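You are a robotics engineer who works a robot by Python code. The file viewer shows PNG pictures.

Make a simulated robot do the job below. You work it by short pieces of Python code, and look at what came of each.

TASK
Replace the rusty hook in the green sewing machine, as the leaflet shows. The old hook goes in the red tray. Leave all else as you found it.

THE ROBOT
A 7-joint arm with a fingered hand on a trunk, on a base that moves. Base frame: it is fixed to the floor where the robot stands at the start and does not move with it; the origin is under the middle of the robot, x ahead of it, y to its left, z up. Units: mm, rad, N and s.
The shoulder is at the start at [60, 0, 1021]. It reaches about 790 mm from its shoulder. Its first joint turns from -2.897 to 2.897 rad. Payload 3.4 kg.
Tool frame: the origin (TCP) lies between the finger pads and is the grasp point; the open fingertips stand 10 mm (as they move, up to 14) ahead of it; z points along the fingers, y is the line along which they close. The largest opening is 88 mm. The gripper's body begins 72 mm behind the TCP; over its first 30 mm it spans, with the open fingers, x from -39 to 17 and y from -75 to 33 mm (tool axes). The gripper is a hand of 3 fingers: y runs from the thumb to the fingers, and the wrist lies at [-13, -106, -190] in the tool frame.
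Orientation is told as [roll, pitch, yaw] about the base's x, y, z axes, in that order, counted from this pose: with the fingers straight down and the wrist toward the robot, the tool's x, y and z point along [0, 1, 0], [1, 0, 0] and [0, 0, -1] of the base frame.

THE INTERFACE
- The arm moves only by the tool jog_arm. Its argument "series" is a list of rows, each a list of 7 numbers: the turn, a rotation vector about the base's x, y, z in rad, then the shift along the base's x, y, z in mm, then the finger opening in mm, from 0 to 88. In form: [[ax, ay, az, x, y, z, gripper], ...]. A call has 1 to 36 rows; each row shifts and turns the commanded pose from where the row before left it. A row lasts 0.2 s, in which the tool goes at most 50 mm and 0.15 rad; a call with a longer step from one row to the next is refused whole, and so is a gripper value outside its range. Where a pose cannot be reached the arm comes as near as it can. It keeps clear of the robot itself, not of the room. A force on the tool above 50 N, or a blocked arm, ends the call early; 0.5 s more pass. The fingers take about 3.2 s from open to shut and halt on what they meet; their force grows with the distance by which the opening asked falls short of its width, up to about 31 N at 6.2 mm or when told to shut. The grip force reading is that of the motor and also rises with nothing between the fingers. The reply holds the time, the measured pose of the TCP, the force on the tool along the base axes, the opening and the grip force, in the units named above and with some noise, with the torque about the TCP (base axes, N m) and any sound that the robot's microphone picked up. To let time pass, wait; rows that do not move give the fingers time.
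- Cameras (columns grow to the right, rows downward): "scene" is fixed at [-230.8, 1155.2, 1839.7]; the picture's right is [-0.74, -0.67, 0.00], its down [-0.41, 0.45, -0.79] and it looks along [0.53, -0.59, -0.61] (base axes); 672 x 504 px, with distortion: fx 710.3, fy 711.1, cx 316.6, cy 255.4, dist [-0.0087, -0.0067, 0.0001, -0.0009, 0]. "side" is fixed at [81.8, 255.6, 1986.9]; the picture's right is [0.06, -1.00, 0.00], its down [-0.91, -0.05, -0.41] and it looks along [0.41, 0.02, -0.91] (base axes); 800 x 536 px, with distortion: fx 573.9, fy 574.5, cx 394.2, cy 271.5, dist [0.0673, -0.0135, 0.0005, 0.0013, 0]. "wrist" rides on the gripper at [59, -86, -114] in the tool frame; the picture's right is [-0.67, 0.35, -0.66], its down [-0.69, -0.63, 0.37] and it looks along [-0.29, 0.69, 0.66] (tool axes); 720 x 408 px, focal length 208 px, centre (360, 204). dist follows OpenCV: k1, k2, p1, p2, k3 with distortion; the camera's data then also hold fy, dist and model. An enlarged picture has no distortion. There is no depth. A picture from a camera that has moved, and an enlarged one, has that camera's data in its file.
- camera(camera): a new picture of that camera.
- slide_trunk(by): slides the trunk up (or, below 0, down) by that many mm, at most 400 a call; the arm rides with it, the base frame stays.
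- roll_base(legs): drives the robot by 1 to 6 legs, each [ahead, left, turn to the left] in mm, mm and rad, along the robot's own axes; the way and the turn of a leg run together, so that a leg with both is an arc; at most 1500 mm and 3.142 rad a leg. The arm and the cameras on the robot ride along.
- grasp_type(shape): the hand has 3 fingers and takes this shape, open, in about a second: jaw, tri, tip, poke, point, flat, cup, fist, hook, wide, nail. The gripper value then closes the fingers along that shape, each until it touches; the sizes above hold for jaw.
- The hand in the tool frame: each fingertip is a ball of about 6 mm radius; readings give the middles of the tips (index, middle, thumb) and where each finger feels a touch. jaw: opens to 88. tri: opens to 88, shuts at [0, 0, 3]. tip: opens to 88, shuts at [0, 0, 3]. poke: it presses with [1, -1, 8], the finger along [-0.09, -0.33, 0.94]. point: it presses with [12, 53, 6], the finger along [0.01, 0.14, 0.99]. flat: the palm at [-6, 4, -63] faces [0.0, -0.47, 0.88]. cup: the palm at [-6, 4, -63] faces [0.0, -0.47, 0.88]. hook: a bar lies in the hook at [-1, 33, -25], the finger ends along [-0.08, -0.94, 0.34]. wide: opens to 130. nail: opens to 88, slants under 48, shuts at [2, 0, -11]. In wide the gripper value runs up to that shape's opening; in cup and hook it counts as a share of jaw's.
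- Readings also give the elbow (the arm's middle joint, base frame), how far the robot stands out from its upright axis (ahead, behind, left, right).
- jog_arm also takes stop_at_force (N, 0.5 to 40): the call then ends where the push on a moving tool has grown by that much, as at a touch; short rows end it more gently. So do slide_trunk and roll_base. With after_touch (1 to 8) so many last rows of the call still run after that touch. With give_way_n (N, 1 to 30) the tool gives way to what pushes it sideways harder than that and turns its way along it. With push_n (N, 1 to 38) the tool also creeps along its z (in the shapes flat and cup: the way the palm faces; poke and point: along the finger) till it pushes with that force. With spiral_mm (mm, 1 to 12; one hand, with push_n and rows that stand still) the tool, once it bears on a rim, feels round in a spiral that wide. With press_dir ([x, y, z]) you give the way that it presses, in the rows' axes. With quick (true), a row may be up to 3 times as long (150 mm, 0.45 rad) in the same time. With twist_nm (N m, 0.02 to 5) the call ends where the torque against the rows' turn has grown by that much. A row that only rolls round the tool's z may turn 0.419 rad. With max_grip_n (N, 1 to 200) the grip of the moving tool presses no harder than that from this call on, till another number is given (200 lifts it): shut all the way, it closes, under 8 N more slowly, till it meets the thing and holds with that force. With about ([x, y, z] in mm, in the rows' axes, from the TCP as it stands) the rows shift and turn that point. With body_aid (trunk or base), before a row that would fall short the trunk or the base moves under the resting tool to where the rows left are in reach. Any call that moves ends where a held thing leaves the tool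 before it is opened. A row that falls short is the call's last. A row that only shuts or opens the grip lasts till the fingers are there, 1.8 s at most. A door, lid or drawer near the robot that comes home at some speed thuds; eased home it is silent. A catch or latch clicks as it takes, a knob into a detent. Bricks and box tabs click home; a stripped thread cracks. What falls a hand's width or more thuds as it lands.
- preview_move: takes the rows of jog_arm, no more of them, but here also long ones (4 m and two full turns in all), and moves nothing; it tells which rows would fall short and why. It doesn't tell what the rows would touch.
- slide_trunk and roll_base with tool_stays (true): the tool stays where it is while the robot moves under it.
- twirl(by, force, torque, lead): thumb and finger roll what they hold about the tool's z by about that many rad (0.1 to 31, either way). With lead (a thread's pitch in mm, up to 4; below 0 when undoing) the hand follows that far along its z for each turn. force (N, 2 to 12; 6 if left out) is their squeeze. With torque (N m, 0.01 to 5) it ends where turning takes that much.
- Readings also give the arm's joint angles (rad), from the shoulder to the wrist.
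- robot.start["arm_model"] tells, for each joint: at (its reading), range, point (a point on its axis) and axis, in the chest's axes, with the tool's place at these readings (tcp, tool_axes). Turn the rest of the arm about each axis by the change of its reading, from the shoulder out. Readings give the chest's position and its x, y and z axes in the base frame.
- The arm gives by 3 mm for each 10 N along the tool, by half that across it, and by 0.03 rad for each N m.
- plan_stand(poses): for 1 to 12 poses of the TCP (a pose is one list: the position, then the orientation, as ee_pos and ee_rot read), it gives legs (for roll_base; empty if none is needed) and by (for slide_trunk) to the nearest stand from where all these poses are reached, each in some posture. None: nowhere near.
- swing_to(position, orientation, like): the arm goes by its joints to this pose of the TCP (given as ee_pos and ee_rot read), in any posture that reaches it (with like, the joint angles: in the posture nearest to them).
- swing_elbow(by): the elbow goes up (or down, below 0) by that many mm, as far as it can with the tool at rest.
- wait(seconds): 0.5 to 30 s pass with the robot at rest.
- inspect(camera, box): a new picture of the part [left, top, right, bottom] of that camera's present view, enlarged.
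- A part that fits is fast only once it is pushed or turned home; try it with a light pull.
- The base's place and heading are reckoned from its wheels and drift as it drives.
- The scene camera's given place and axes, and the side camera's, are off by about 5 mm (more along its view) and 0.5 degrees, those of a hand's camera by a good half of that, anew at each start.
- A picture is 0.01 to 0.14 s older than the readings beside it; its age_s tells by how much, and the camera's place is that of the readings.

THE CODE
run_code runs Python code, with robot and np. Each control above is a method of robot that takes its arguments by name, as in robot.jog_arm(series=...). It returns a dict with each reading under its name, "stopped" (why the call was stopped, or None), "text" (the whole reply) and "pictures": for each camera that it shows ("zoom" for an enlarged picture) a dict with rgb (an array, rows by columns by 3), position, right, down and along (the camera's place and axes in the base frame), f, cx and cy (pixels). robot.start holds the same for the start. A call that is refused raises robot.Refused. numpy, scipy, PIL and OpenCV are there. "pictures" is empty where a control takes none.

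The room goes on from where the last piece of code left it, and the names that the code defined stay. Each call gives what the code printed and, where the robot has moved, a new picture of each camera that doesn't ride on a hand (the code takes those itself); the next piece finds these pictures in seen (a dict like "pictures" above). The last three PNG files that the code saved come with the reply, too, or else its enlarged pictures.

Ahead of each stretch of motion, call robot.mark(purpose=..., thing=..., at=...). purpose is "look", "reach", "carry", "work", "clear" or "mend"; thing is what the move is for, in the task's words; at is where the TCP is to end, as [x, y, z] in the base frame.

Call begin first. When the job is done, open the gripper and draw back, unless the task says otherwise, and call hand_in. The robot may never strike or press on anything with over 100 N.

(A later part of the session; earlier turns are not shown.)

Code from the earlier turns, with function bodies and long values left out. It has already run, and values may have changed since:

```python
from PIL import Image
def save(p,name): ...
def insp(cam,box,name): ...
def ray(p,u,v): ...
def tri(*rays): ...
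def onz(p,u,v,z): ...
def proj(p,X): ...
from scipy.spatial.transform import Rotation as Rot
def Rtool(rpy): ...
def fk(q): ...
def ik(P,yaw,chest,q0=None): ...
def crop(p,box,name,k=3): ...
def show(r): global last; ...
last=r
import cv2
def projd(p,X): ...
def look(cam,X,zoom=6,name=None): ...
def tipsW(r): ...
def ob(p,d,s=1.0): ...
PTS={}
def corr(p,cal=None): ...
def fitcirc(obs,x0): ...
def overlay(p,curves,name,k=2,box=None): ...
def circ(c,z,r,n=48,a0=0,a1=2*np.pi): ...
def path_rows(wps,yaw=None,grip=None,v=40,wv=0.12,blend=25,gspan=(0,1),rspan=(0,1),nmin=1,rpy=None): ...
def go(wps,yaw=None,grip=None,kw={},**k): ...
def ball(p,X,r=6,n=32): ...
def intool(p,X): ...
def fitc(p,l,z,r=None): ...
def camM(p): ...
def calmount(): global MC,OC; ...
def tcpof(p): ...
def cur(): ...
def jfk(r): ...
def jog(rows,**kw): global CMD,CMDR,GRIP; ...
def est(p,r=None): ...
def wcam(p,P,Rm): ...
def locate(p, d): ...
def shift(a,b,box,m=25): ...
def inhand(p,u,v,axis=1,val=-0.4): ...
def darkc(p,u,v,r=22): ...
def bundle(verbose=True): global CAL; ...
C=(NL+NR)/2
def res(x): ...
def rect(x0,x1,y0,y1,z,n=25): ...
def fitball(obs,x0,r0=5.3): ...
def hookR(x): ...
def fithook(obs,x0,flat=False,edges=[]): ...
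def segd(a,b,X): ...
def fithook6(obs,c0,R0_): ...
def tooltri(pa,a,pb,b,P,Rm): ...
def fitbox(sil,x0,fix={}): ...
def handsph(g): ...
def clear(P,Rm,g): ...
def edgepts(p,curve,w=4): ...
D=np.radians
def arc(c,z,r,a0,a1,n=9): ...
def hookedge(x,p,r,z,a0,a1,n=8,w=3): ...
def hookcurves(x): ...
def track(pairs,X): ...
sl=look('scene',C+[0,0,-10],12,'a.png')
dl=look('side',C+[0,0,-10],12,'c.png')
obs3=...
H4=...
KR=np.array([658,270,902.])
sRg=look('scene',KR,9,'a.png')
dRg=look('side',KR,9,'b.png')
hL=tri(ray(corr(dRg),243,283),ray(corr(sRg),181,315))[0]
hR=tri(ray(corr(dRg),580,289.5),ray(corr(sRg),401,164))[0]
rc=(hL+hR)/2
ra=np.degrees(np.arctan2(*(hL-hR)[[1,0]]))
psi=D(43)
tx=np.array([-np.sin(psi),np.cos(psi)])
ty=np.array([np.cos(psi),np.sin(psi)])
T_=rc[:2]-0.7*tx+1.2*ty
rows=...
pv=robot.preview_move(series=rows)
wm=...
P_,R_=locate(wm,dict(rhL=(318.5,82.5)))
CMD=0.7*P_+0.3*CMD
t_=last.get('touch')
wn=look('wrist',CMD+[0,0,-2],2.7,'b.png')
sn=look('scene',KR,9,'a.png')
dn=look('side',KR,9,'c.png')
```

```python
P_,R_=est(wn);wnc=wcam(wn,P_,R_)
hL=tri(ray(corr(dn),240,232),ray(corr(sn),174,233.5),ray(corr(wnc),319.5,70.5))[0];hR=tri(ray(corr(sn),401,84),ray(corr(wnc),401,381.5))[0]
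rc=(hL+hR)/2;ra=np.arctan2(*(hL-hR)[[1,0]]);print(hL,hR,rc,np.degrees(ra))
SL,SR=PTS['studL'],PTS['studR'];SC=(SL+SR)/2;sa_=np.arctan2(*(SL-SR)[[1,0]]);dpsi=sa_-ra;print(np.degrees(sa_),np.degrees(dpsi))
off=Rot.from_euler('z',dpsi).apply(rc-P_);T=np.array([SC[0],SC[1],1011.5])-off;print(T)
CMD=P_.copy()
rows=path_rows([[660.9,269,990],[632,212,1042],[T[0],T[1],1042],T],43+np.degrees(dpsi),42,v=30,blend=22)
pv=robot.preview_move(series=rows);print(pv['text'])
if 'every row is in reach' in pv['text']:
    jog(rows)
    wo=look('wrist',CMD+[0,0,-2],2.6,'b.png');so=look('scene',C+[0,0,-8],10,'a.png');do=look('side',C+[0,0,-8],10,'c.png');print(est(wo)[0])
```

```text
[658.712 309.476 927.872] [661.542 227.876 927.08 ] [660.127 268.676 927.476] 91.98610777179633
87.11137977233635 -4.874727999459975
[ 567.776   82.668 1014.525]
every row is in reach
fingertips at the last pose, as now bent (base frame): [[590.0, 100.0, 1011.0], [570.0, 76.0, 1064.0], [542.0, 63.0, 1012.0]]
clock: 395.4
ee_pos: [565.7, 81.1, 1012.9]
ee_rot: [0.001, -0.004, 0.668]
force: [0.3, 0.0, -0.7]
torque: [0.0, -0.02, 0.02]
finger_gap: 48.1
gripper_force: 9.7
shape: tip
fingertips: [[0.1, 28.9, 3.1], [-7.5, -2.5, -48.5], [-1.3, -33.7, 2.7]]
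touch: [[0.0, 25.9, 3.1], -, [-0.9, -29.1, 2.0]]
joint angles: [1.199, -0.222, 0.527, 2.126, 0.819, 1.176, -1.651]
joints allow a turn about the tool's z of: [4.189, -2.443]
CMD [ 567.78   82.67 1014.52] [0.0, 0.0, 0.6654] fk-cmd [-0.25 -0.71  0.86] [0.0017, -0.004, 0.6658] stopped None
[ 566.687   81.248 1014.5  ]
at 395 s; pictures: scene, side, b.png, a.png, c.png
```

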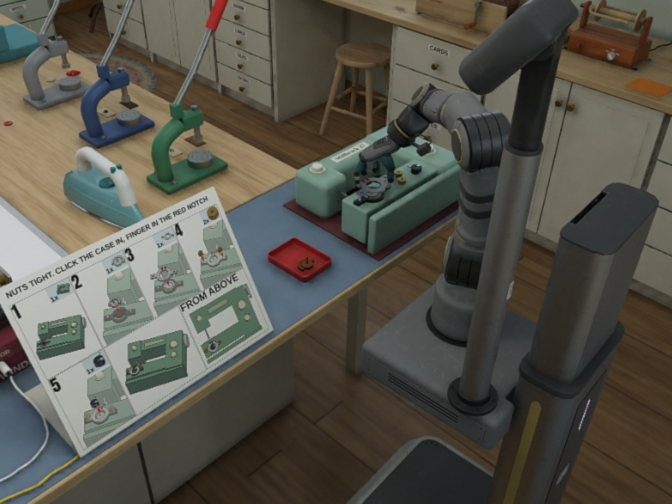

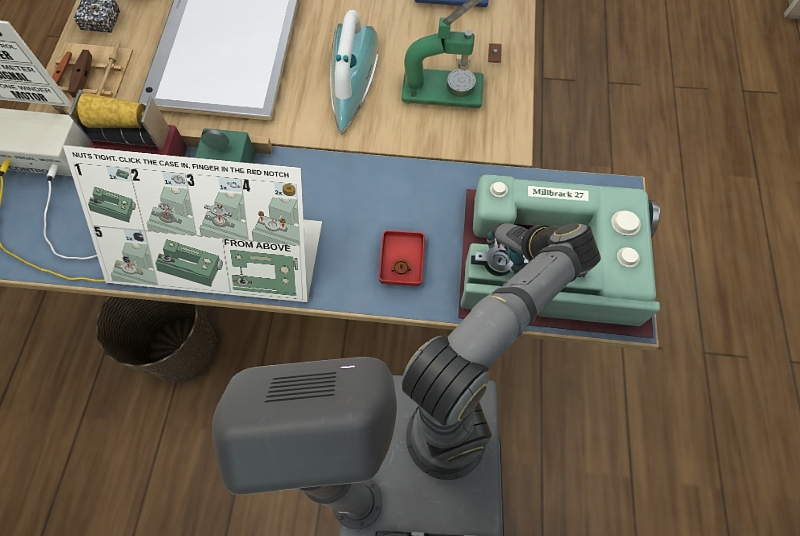

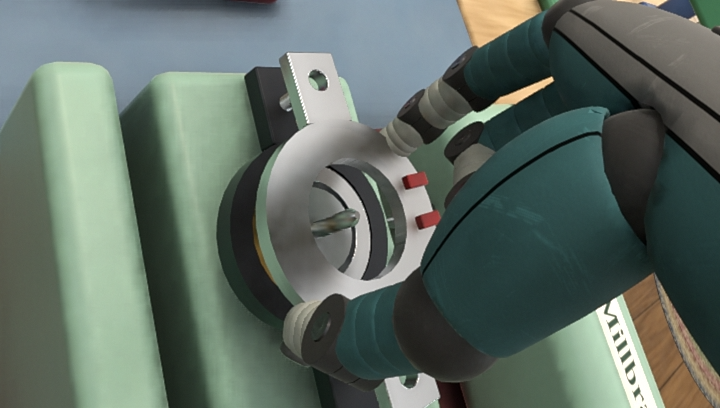

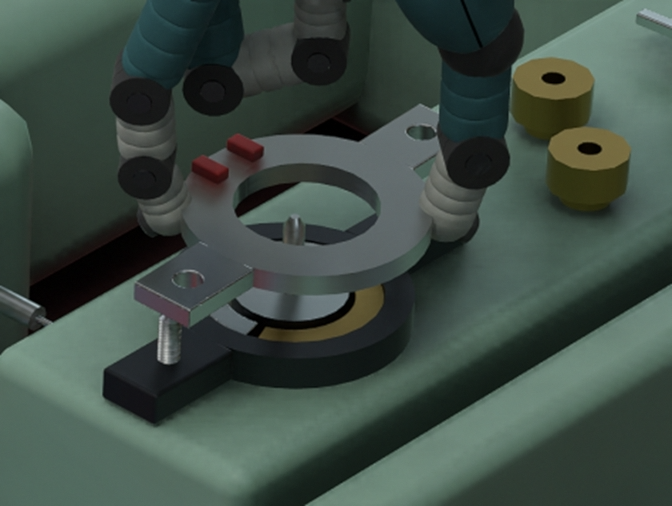

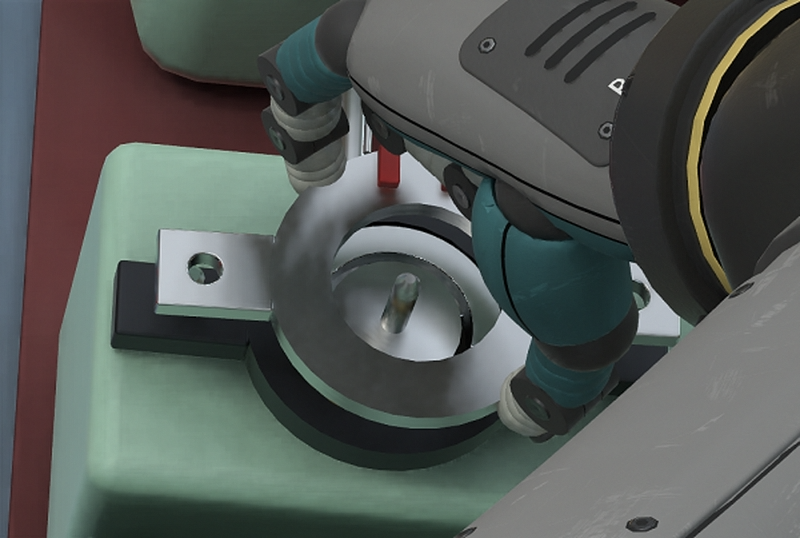

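```python
for p,n in ((wo,'a.png'),(so,'b.png'),(do,'c.png')):
    print(p['rgb'].shape,p['cam'])
    Image.fromarray(cv2.resize(p['rgb'],None,fx=2,fy=2,interpolation=cv2.INTER_CUBIC)).save(n)
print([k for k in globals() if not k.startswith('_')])
```

```text
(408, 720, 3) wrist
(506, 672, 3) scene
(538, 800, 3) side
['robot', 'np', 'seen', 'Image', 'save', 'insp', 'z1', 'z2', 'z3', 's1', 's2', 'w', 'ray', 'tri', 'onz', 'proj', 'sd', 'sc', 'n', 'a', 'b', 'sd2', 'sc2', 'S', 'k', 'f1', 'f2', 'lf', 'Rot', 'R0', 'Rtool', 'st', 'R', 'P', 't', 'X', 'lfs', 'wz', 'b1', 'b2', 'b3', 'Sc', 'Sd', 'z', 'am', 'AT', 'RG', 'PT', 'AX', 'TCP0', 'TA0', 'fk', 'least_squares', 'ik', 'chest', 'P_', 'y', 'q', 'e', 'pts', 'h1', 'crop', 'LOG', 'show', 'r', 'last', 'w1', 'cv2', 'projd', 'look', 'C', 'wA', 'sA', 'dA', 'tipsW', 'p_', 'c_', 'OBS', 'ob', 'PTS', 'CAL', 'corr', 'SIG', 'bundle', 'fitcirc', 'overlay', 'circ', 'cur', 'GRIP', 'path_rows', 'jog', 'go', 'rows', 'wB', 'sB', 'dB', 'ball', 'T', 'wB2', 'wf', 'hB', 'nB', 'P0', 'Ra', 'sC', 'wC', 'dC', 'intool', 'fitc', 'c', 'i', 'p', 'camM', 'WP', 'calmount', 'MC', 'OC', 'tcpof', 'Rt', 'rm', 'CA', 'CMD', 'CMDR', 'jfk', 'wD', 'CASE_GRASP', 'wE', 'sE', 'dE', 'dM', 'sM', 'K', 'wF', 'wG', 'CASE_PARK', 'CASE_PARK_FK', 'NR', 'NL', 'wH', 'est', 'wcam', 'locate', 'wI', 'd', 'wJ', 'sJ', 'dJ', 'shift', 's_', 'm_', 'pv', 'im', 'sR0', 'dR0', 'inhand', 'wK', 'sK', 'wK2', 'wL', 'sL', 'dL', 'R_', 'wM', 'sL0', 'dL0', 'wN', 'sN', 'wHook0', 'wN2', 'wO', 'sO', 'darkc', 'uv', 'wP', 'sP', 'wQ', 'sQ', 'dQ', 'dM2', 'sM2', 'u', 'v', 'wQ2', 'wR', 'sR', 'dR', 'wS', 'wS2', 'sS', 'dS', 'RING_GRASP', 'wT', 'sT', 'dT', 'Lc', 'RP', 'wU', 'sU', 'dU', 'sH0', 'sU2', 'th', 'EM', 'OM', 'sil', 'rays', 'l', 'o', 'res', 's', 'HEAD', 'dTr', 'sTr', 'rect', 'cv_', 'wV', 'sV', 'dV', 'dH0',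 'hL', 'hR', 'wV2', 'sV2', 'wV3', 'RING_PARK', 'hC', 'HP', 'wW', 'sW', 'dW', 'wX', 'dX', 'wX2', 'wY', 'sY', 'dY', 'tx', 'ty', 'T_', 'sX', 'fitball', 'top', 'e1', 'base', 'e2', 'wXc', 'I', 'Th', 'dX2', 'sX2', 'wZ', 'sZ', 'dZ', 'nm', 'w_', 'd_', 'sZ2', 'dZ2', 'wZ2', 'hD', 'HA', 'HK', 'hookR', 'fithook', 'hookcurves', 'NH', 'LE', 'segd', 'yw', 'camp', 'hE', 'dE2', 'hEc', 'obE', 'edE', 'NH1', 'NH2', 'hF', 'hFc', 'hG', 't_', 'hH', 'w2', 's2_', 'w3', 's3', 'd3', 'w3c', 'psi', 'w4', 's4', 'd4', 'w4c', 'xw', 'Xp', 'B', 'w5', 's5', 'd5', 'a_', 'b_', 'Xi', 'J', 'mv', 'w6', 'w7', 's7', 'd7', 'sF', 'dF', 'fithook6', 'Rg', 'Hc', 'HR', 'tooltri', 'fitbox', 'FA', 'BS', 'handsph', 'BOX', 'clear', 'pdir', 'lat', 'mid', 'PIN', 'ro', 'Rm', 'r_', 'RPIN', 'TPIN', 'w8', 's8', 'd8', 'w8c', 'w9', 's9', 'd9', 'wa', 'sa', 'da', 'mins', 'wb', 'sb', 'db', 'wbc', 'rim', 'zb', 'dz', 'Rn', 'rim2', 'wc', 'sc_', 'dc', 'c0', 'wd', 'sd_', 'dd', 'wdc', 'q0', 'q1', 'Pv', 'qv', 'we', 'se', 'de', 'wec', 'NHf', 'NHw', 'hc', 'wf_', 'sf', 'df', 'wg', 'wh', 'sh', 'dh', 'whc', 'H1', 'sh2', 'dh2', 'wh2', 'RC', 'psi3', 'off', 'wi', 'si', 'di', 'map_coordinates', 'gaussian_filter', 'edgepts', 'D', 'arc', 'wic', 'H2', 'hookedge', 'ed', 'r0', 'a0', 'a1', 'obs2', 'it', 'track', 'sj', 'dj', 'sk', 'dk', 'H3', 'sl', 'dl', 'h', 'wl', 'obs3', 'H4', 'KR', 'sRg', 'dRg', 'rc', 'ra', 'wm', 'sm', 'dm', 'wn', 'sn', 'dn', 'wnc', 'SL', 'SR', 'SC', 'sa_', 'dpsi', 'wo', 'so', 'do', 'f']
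at 395 s; pictures: a.png, b.png, c.png
```

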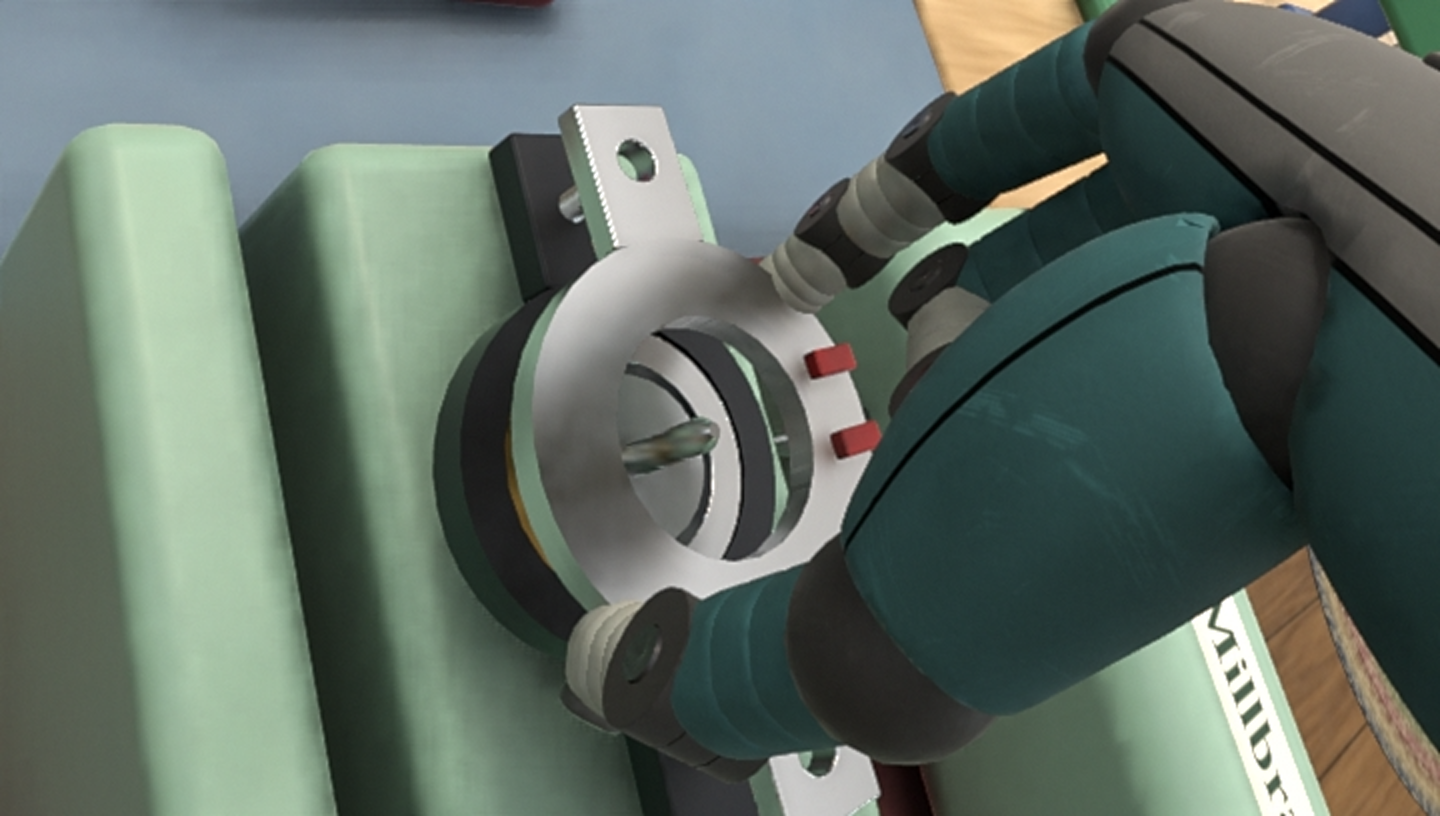

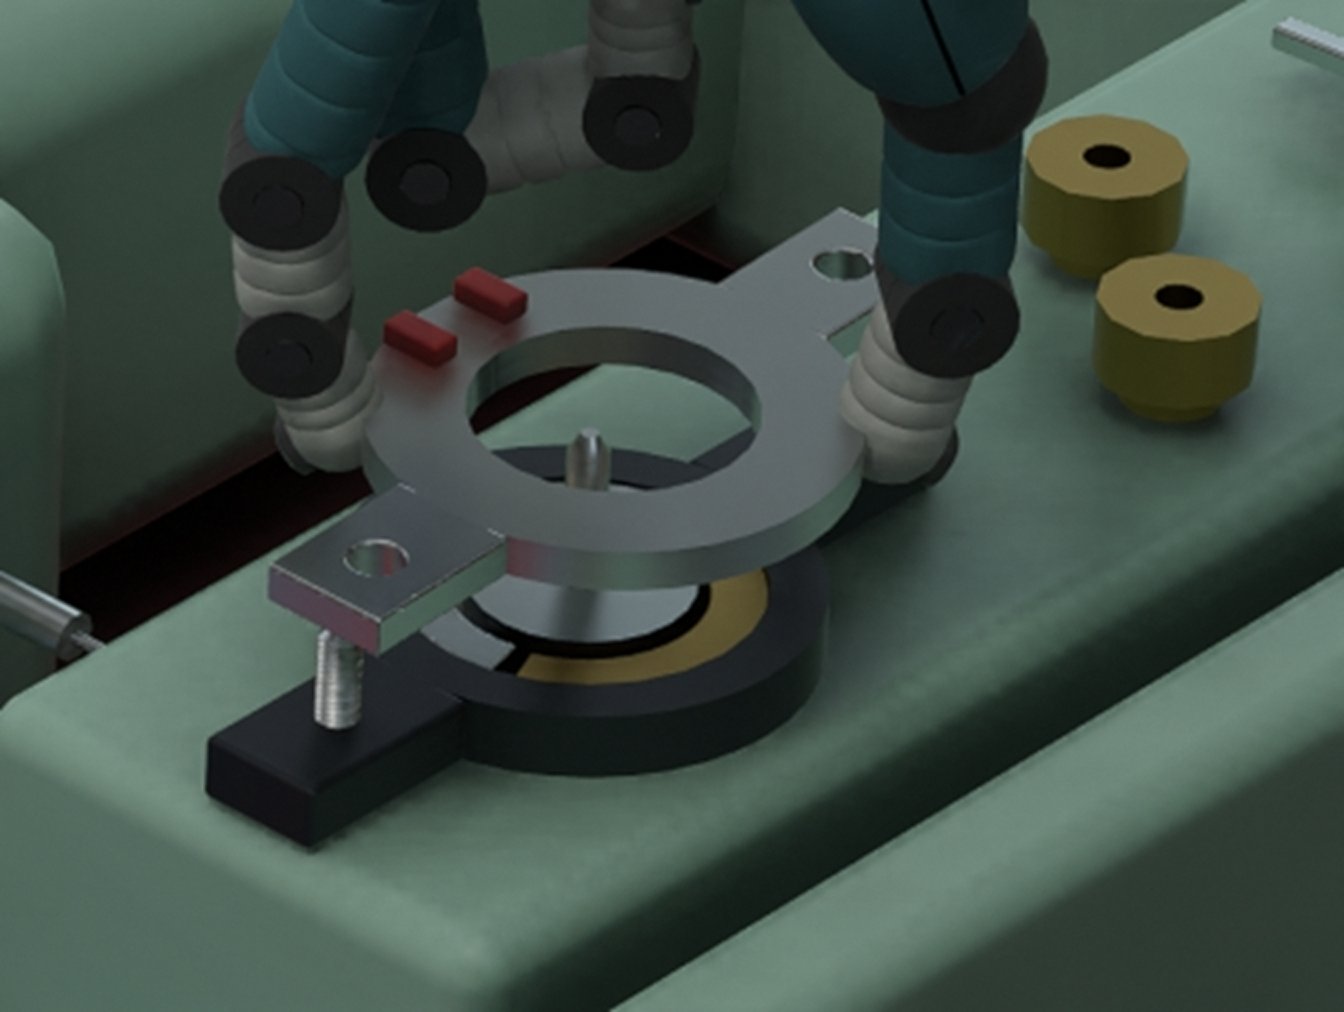

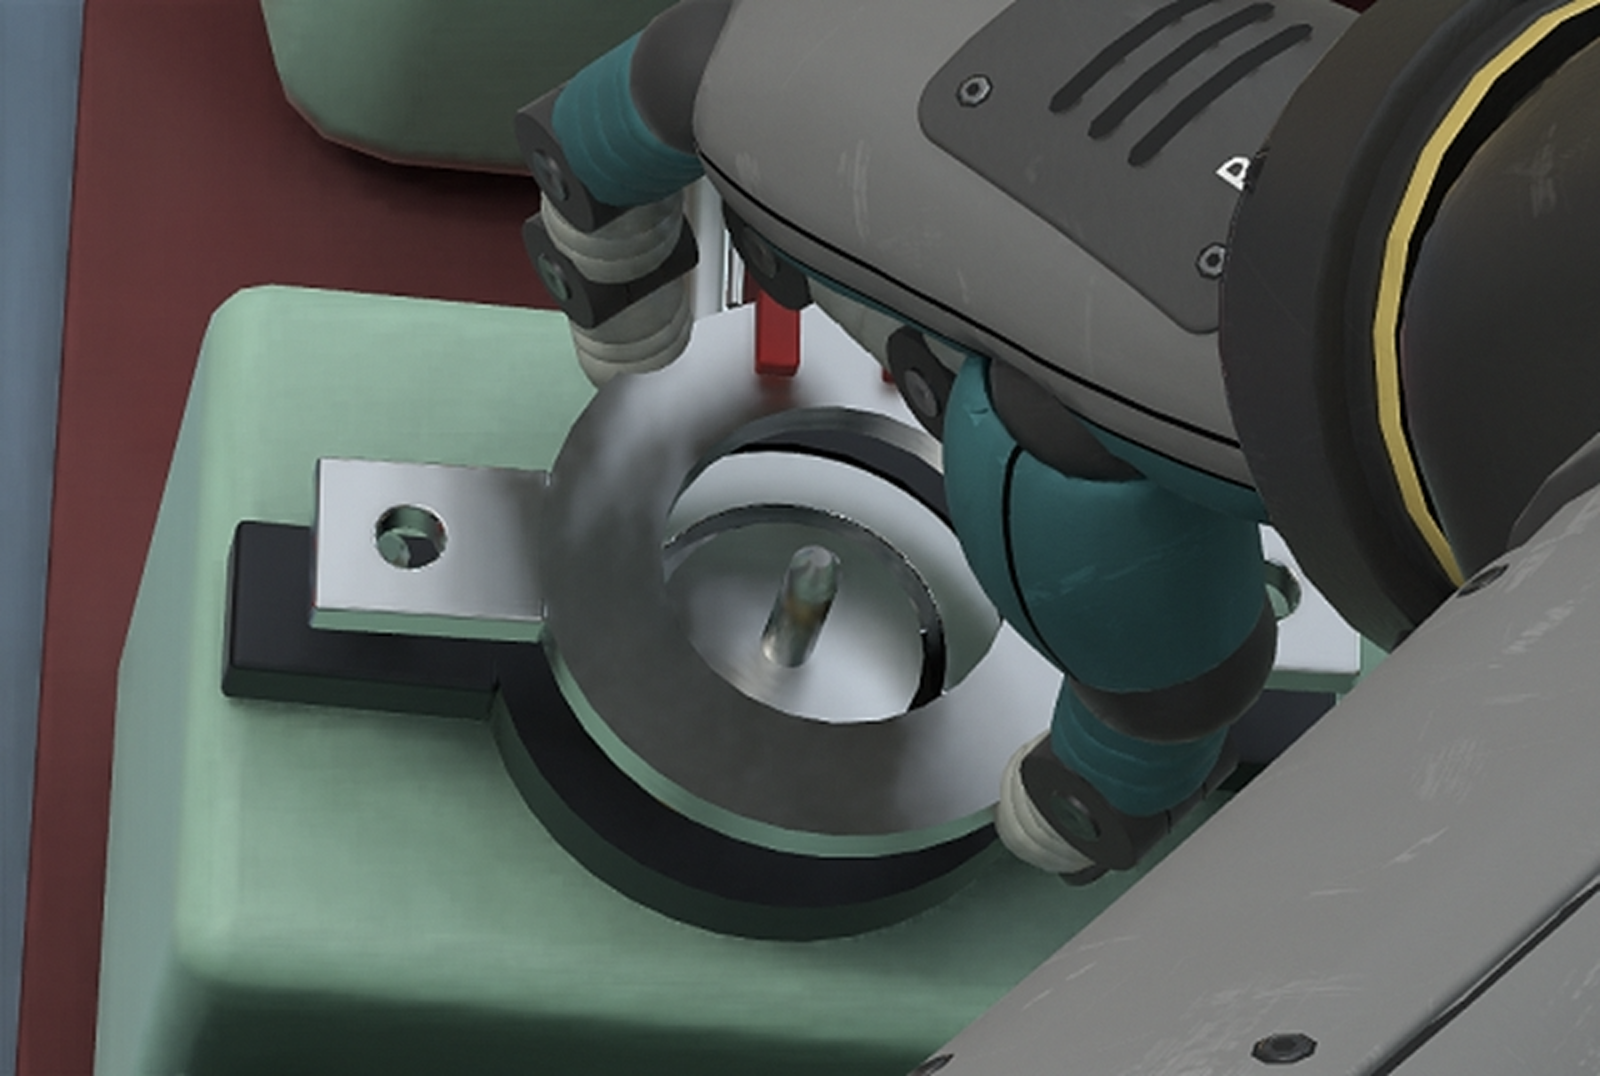

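```python
P,Rm=est(wo);woc=corr(wcam(wo,P,Rm));soc=corr(so);doc=corr(do)
hl=lambda x:(np.array(x)+0.5)/2-0.5
print(tri(ray(soc,*hl((377,558))),ray(doc,*hl((410.5,537)))))
print(tri(ray(soc,*hl((377,558))),ray(doc,*hl((410.5,537))),ray(woc,*hl((636,160)))))
print(tri(ray(soc,*hl((843,264))),ray(doc,*hl((1265,591)))))
print(tri(ray(soc,*hl((843,264))),ray(doc,*hl((1265,591))),ray(woc,*hl((818,758)))))
# corners
print('c1',tri(ray(soc,*hl((270,567))),ray(doc,*hl((319,459))),ray(woc,*hl((661,106)))))
print('c2',tri(ray(soc,*hl((380,622))),ray(doc,*hl((315,607))),ray(woc,*hl((575,105)))))
print('post',tri(ray(soc,*hl((589,433))),ray(doc,*hl((817,556))),ray(woc,*hl((714,432)))))
print('centre',tri(ray(soc,*hl((614,409))),ray(doc,*hl((840,564))),ray(woc,*hl((715,438)))))
print('studbase',tri(ray(soc,*hl((338,716))),ray(woc,*hl((572,205)))),onz(soc,*hl((338,716)),991.45))
print(SL,SR,SC)
overlay(so,[circ(SL,991.45,2.5,16),circ(SL,1002.9,2.5,16),circ(SL,1011.5,3.5,24),circ(SR,1011.5,3.5,24),circ(SC,1011.5,16,48)],'b.png')
overlay(do,[circ(SL,991.45,2.5,16),circ(SL,1002.9,2.5,16),circ(SL,1011.5,3.5,24),circ(SR,1011.5,3.5,24),circ(SC,1011.5,16,48)],'c.png')
overlay(wcam(wo,P,Rm),[circ(SL,991.45,2.5,16),circ(SL,1002.9,2.5,16),circ(SL,1011.5,3.5,24),circ(SR,1011.5,3.5,24),circ(SC,1011.5,16,48)],'a.png')
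```

```text
(array([ 565.37 ,  121.257, 1013.01 ]), [0.08894393411526327, 0.08894393411498841])
(array([ 565.464,  121.146, 1012.856]), [0.11698433760994524, 0.11341021551452299, 0.06726762524880582])
(array([ 563.154,   41.19 , 1015.25 ]), [0.20919608548383756, 0.20919608548412477])
(array([ 563.344,   40.612, 1014.67 ]), [0.46606797609580125, 0.3884781137321059, 0.5785269126052643])
c1 (array([ 573.55 ,  129.729, 1012.402]), [0.036105319360616124, 0.1763392263795622, 0.19091445958374922])
c2 (array([ 557.995,  130.   , 1012.191]), [0.09843231693183738, 0.23017223264010972, 0.2824835627901705])
post (array([ 566.835,   82.068, 1010.143]), [0.21976118670364214, 0.2507707493879, 0.28254172092231455])
centre (array([ 564.259,   80.858, 1013.544]), [0.4893048897329086, 0.15315111038781248, 0.6253256932063899])
studbase (array([568.832, 122.507, 991.64 ]), [0.031221365718110943, 0.031221365717961413]) [568.968 122.298 991.45 ]
[ 568.952  122.193 1002.877] [ 564.924   42.368 1002.847] [ 566.938   82.28  1002.862]
at 395 s; pictures: b.png, c.png, a.png
```

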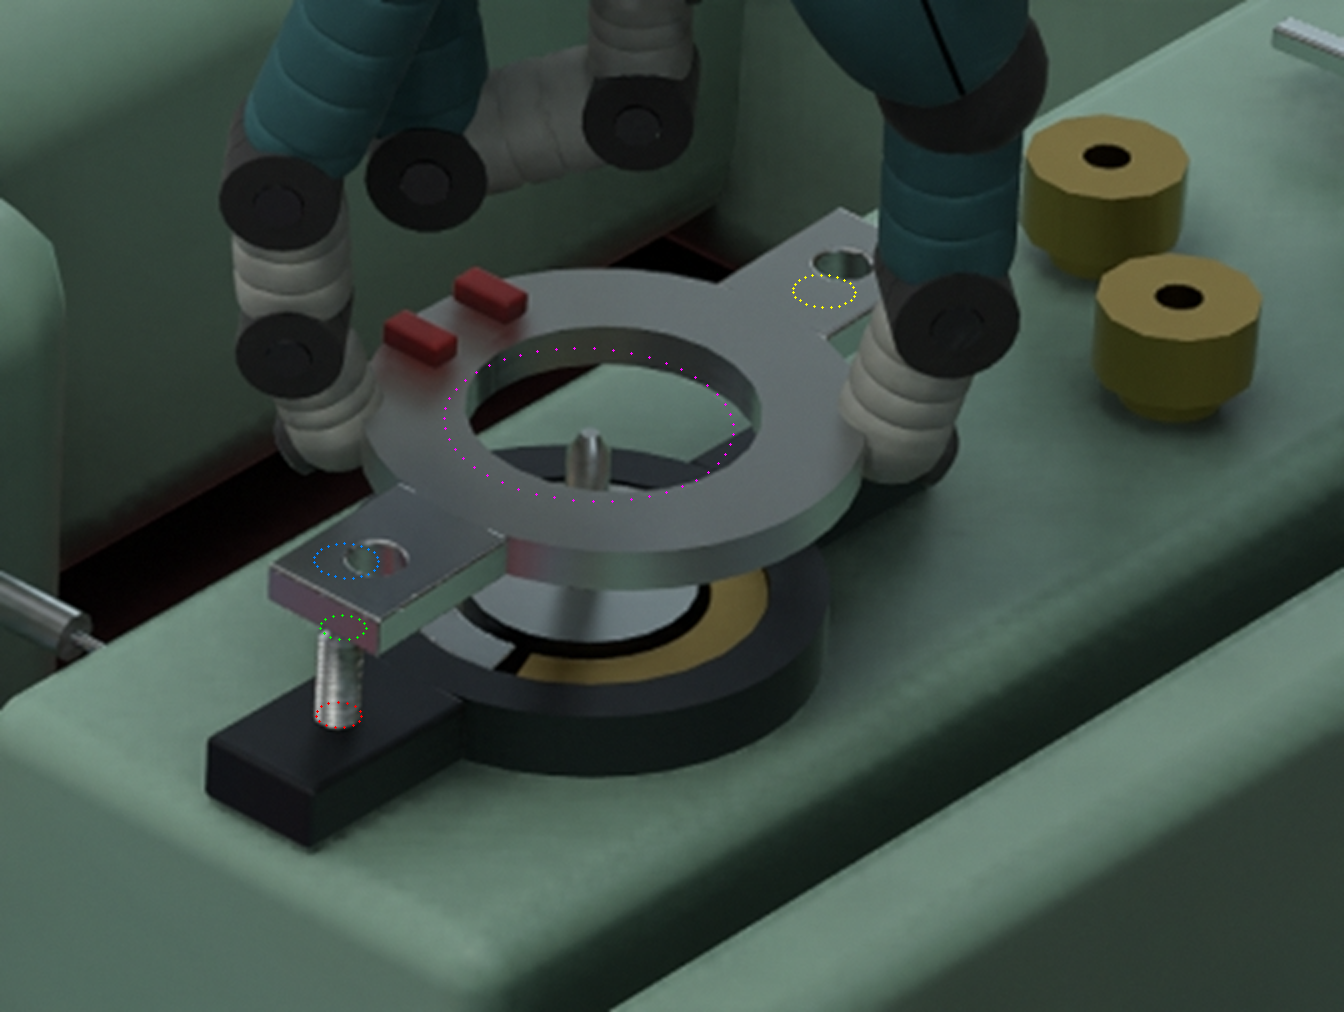

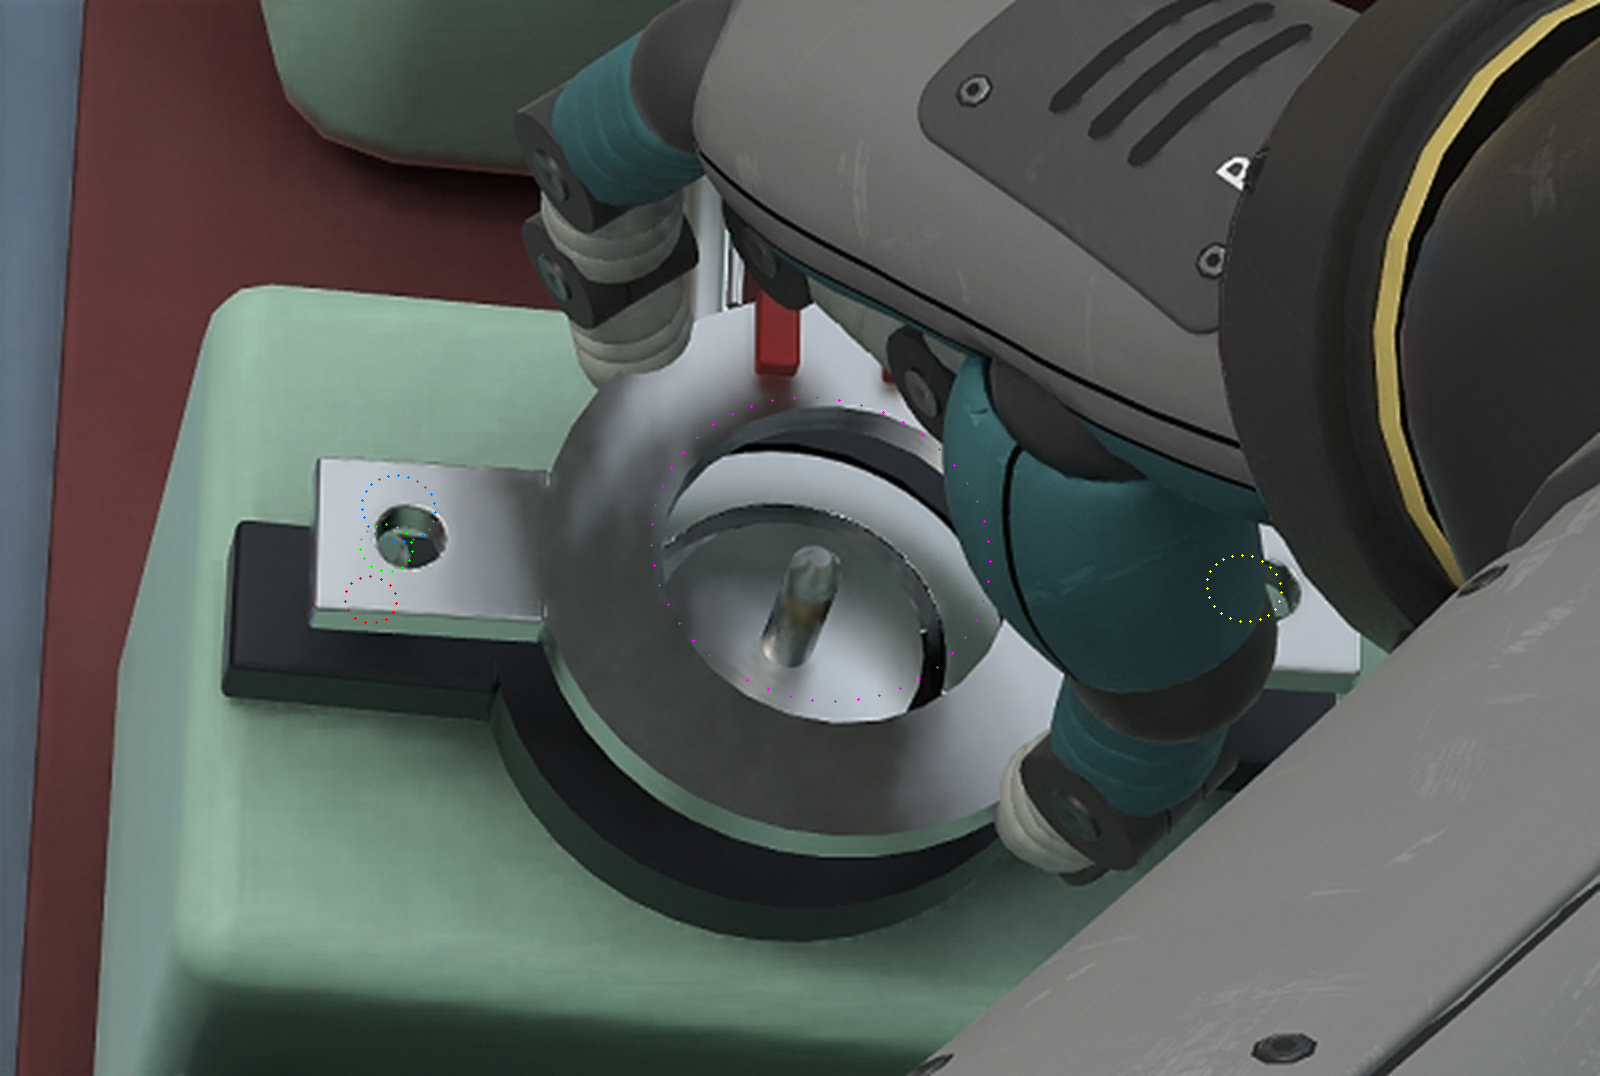

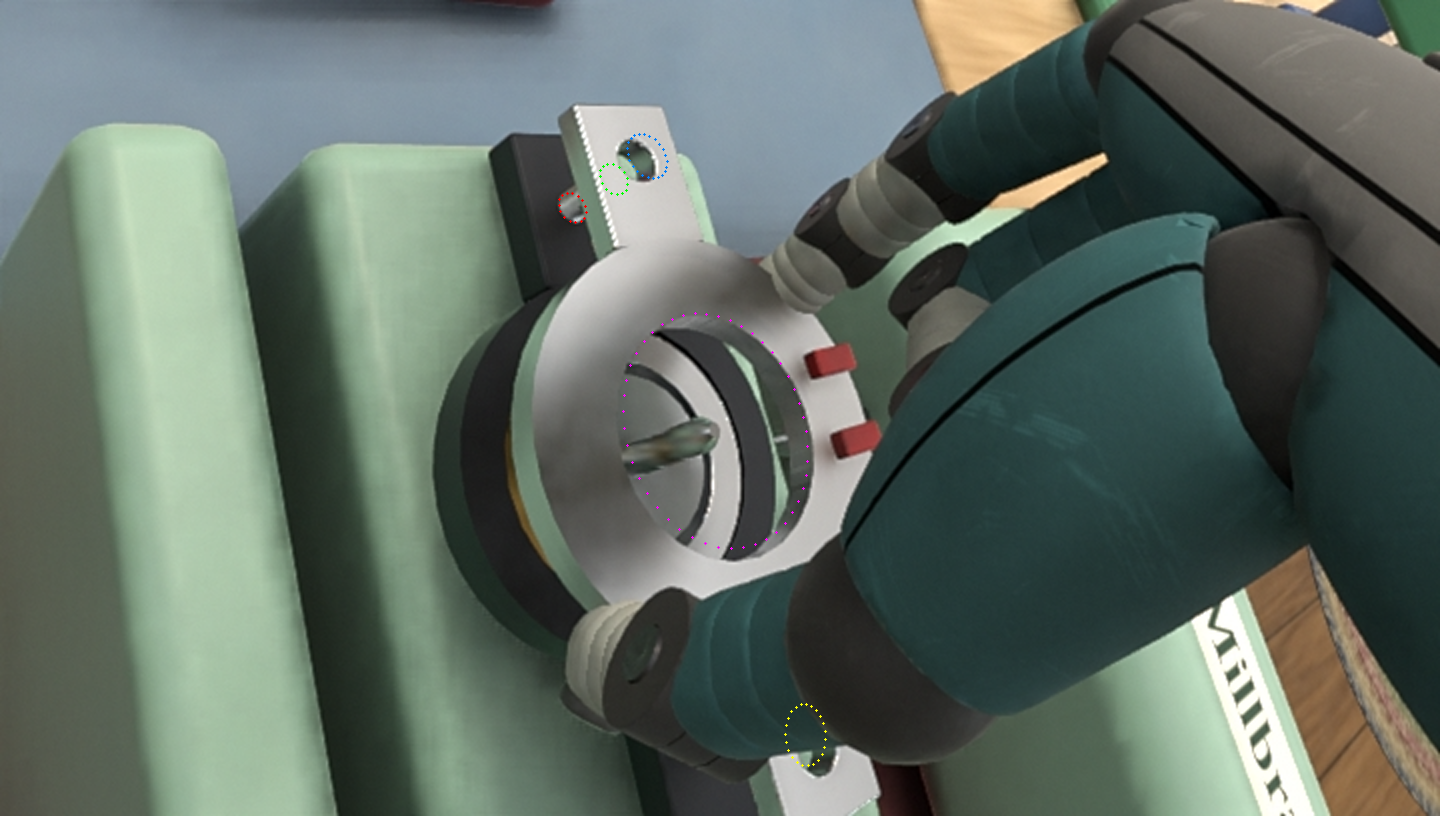

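```python
robot.mark(purpose="carry",thing="ring",at=[570,84,998])
r=go([CMD+[2.6,1.2,-4.5]],np.degrees(0.6654)-1.3,v=4)
wp=robot.camera(camera='wrist')['pictures']['wrist'];wp['cam']='wrist'
sp=look('scene',[566.8,82.6,1000],8);dp=look('side',[566.8,82.6,1000],8)
print(so['f'],sp['f'],do['f'],dp['f'],wo['f'],wp['f'])
```

```text
clock: 396.1
ee_pos: [569.8, 83.0, 1010.5]
ee_rot: [-0.002, -0.003, 0.646]
force: [-0.4, 0.5, -0.9]
torque: [-0.01, -0.02, -0.01]
finger_gap: 48.2
gripper_force: 10.1
shape: tip
fingertips: [[0.1, 28.9, 3.1], [-7.5, -2.5, -48.5], [-0.4, -32.0, 3.8]]
touch: [[0.2, 26.7, 2.5], -, [1.8, -27.4, 3.2]]
joint angles: [1.194, -0.222, 0.536, 2.138, 0.824, 1.145, -1.639]
joints allow a turn about the tool's z of: [4.189, -2.443]
CMD [ 570.38   83.87 1010.02] [0.0, 0.0, 0.6427] fk-cmd [ 0.15 -0.53  1.13] [-0.0026, -0.0015, 0.6482] stopped None
7049.9 5675.7 5730.2 4617.1 539.8 207.7
at 396 s; pictures: scene, side, 572_zoom.png, 574_zoom.png
```

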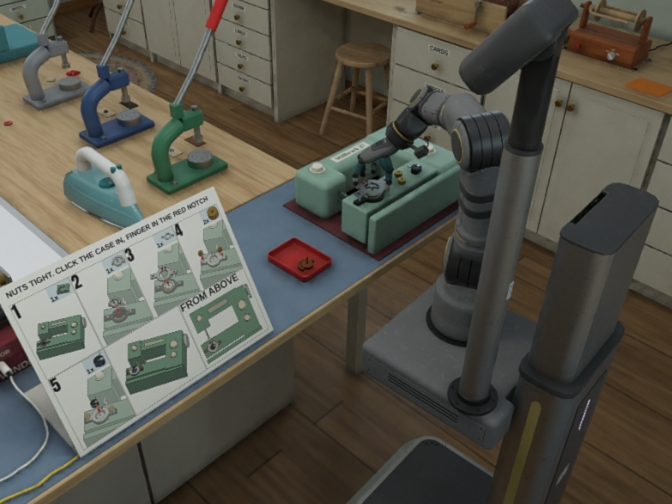

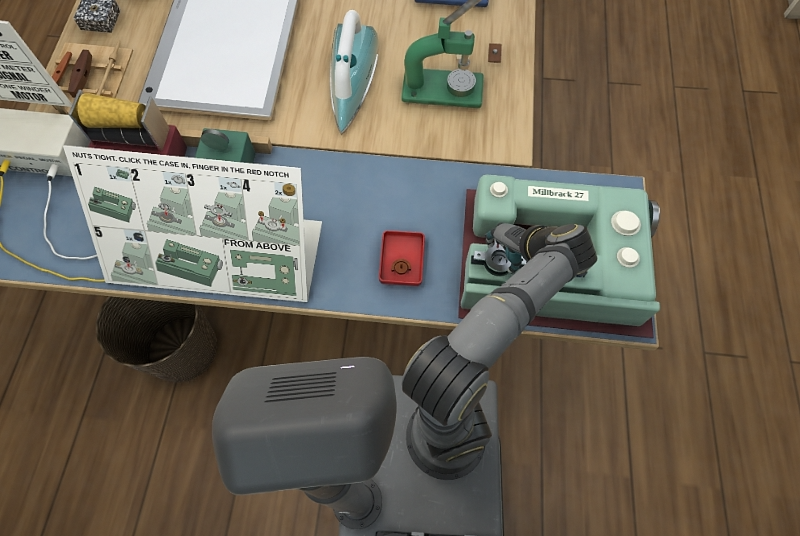

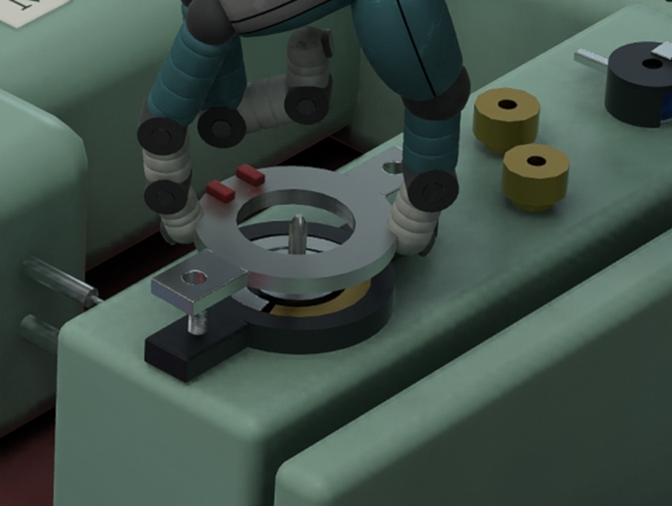

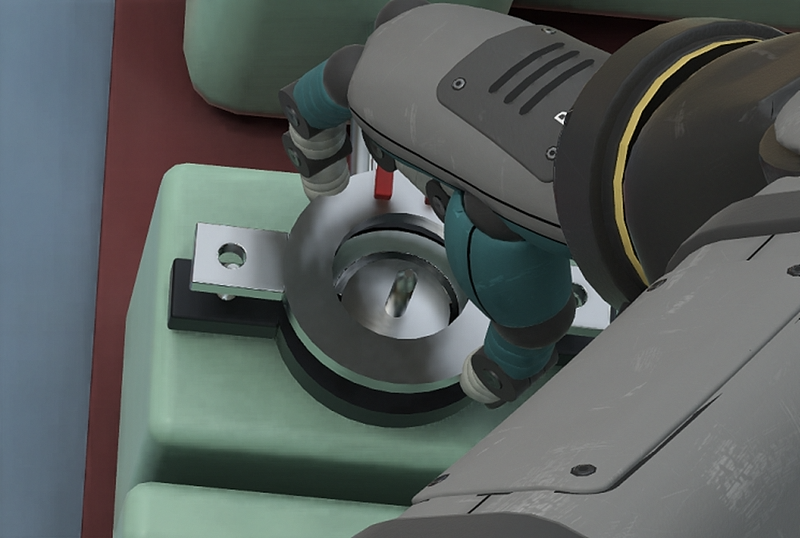

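```python
XC=[566.8,82.6,1005]
sp=look('scene',XC,10);dp=look('side',XC,10);wp=look('wrist',XC,2.6)
P,Rm=est(wp);print(P,Rm.as_euler('xyz'))
cv=lambda zl,zr:[circ(SL,991.45,2.5,16),circ(SL,zl,3.5,24),circ(SR,zr,3.5,24),circ(SC,(zl+zr)/2,16,48)]
overlay(sp,cv(1009,1011),'b.png');overlay(dp,cv(1009,1011),'c.png');overlay(wcam(wp,P,Rm),cv(1009,1011),'a.png')
```

```text
[ 569.668   82.703 1009.828] [-0.003 -0.002  0.648]
at 396 s; pictures: b.png, c.png, a.png
```

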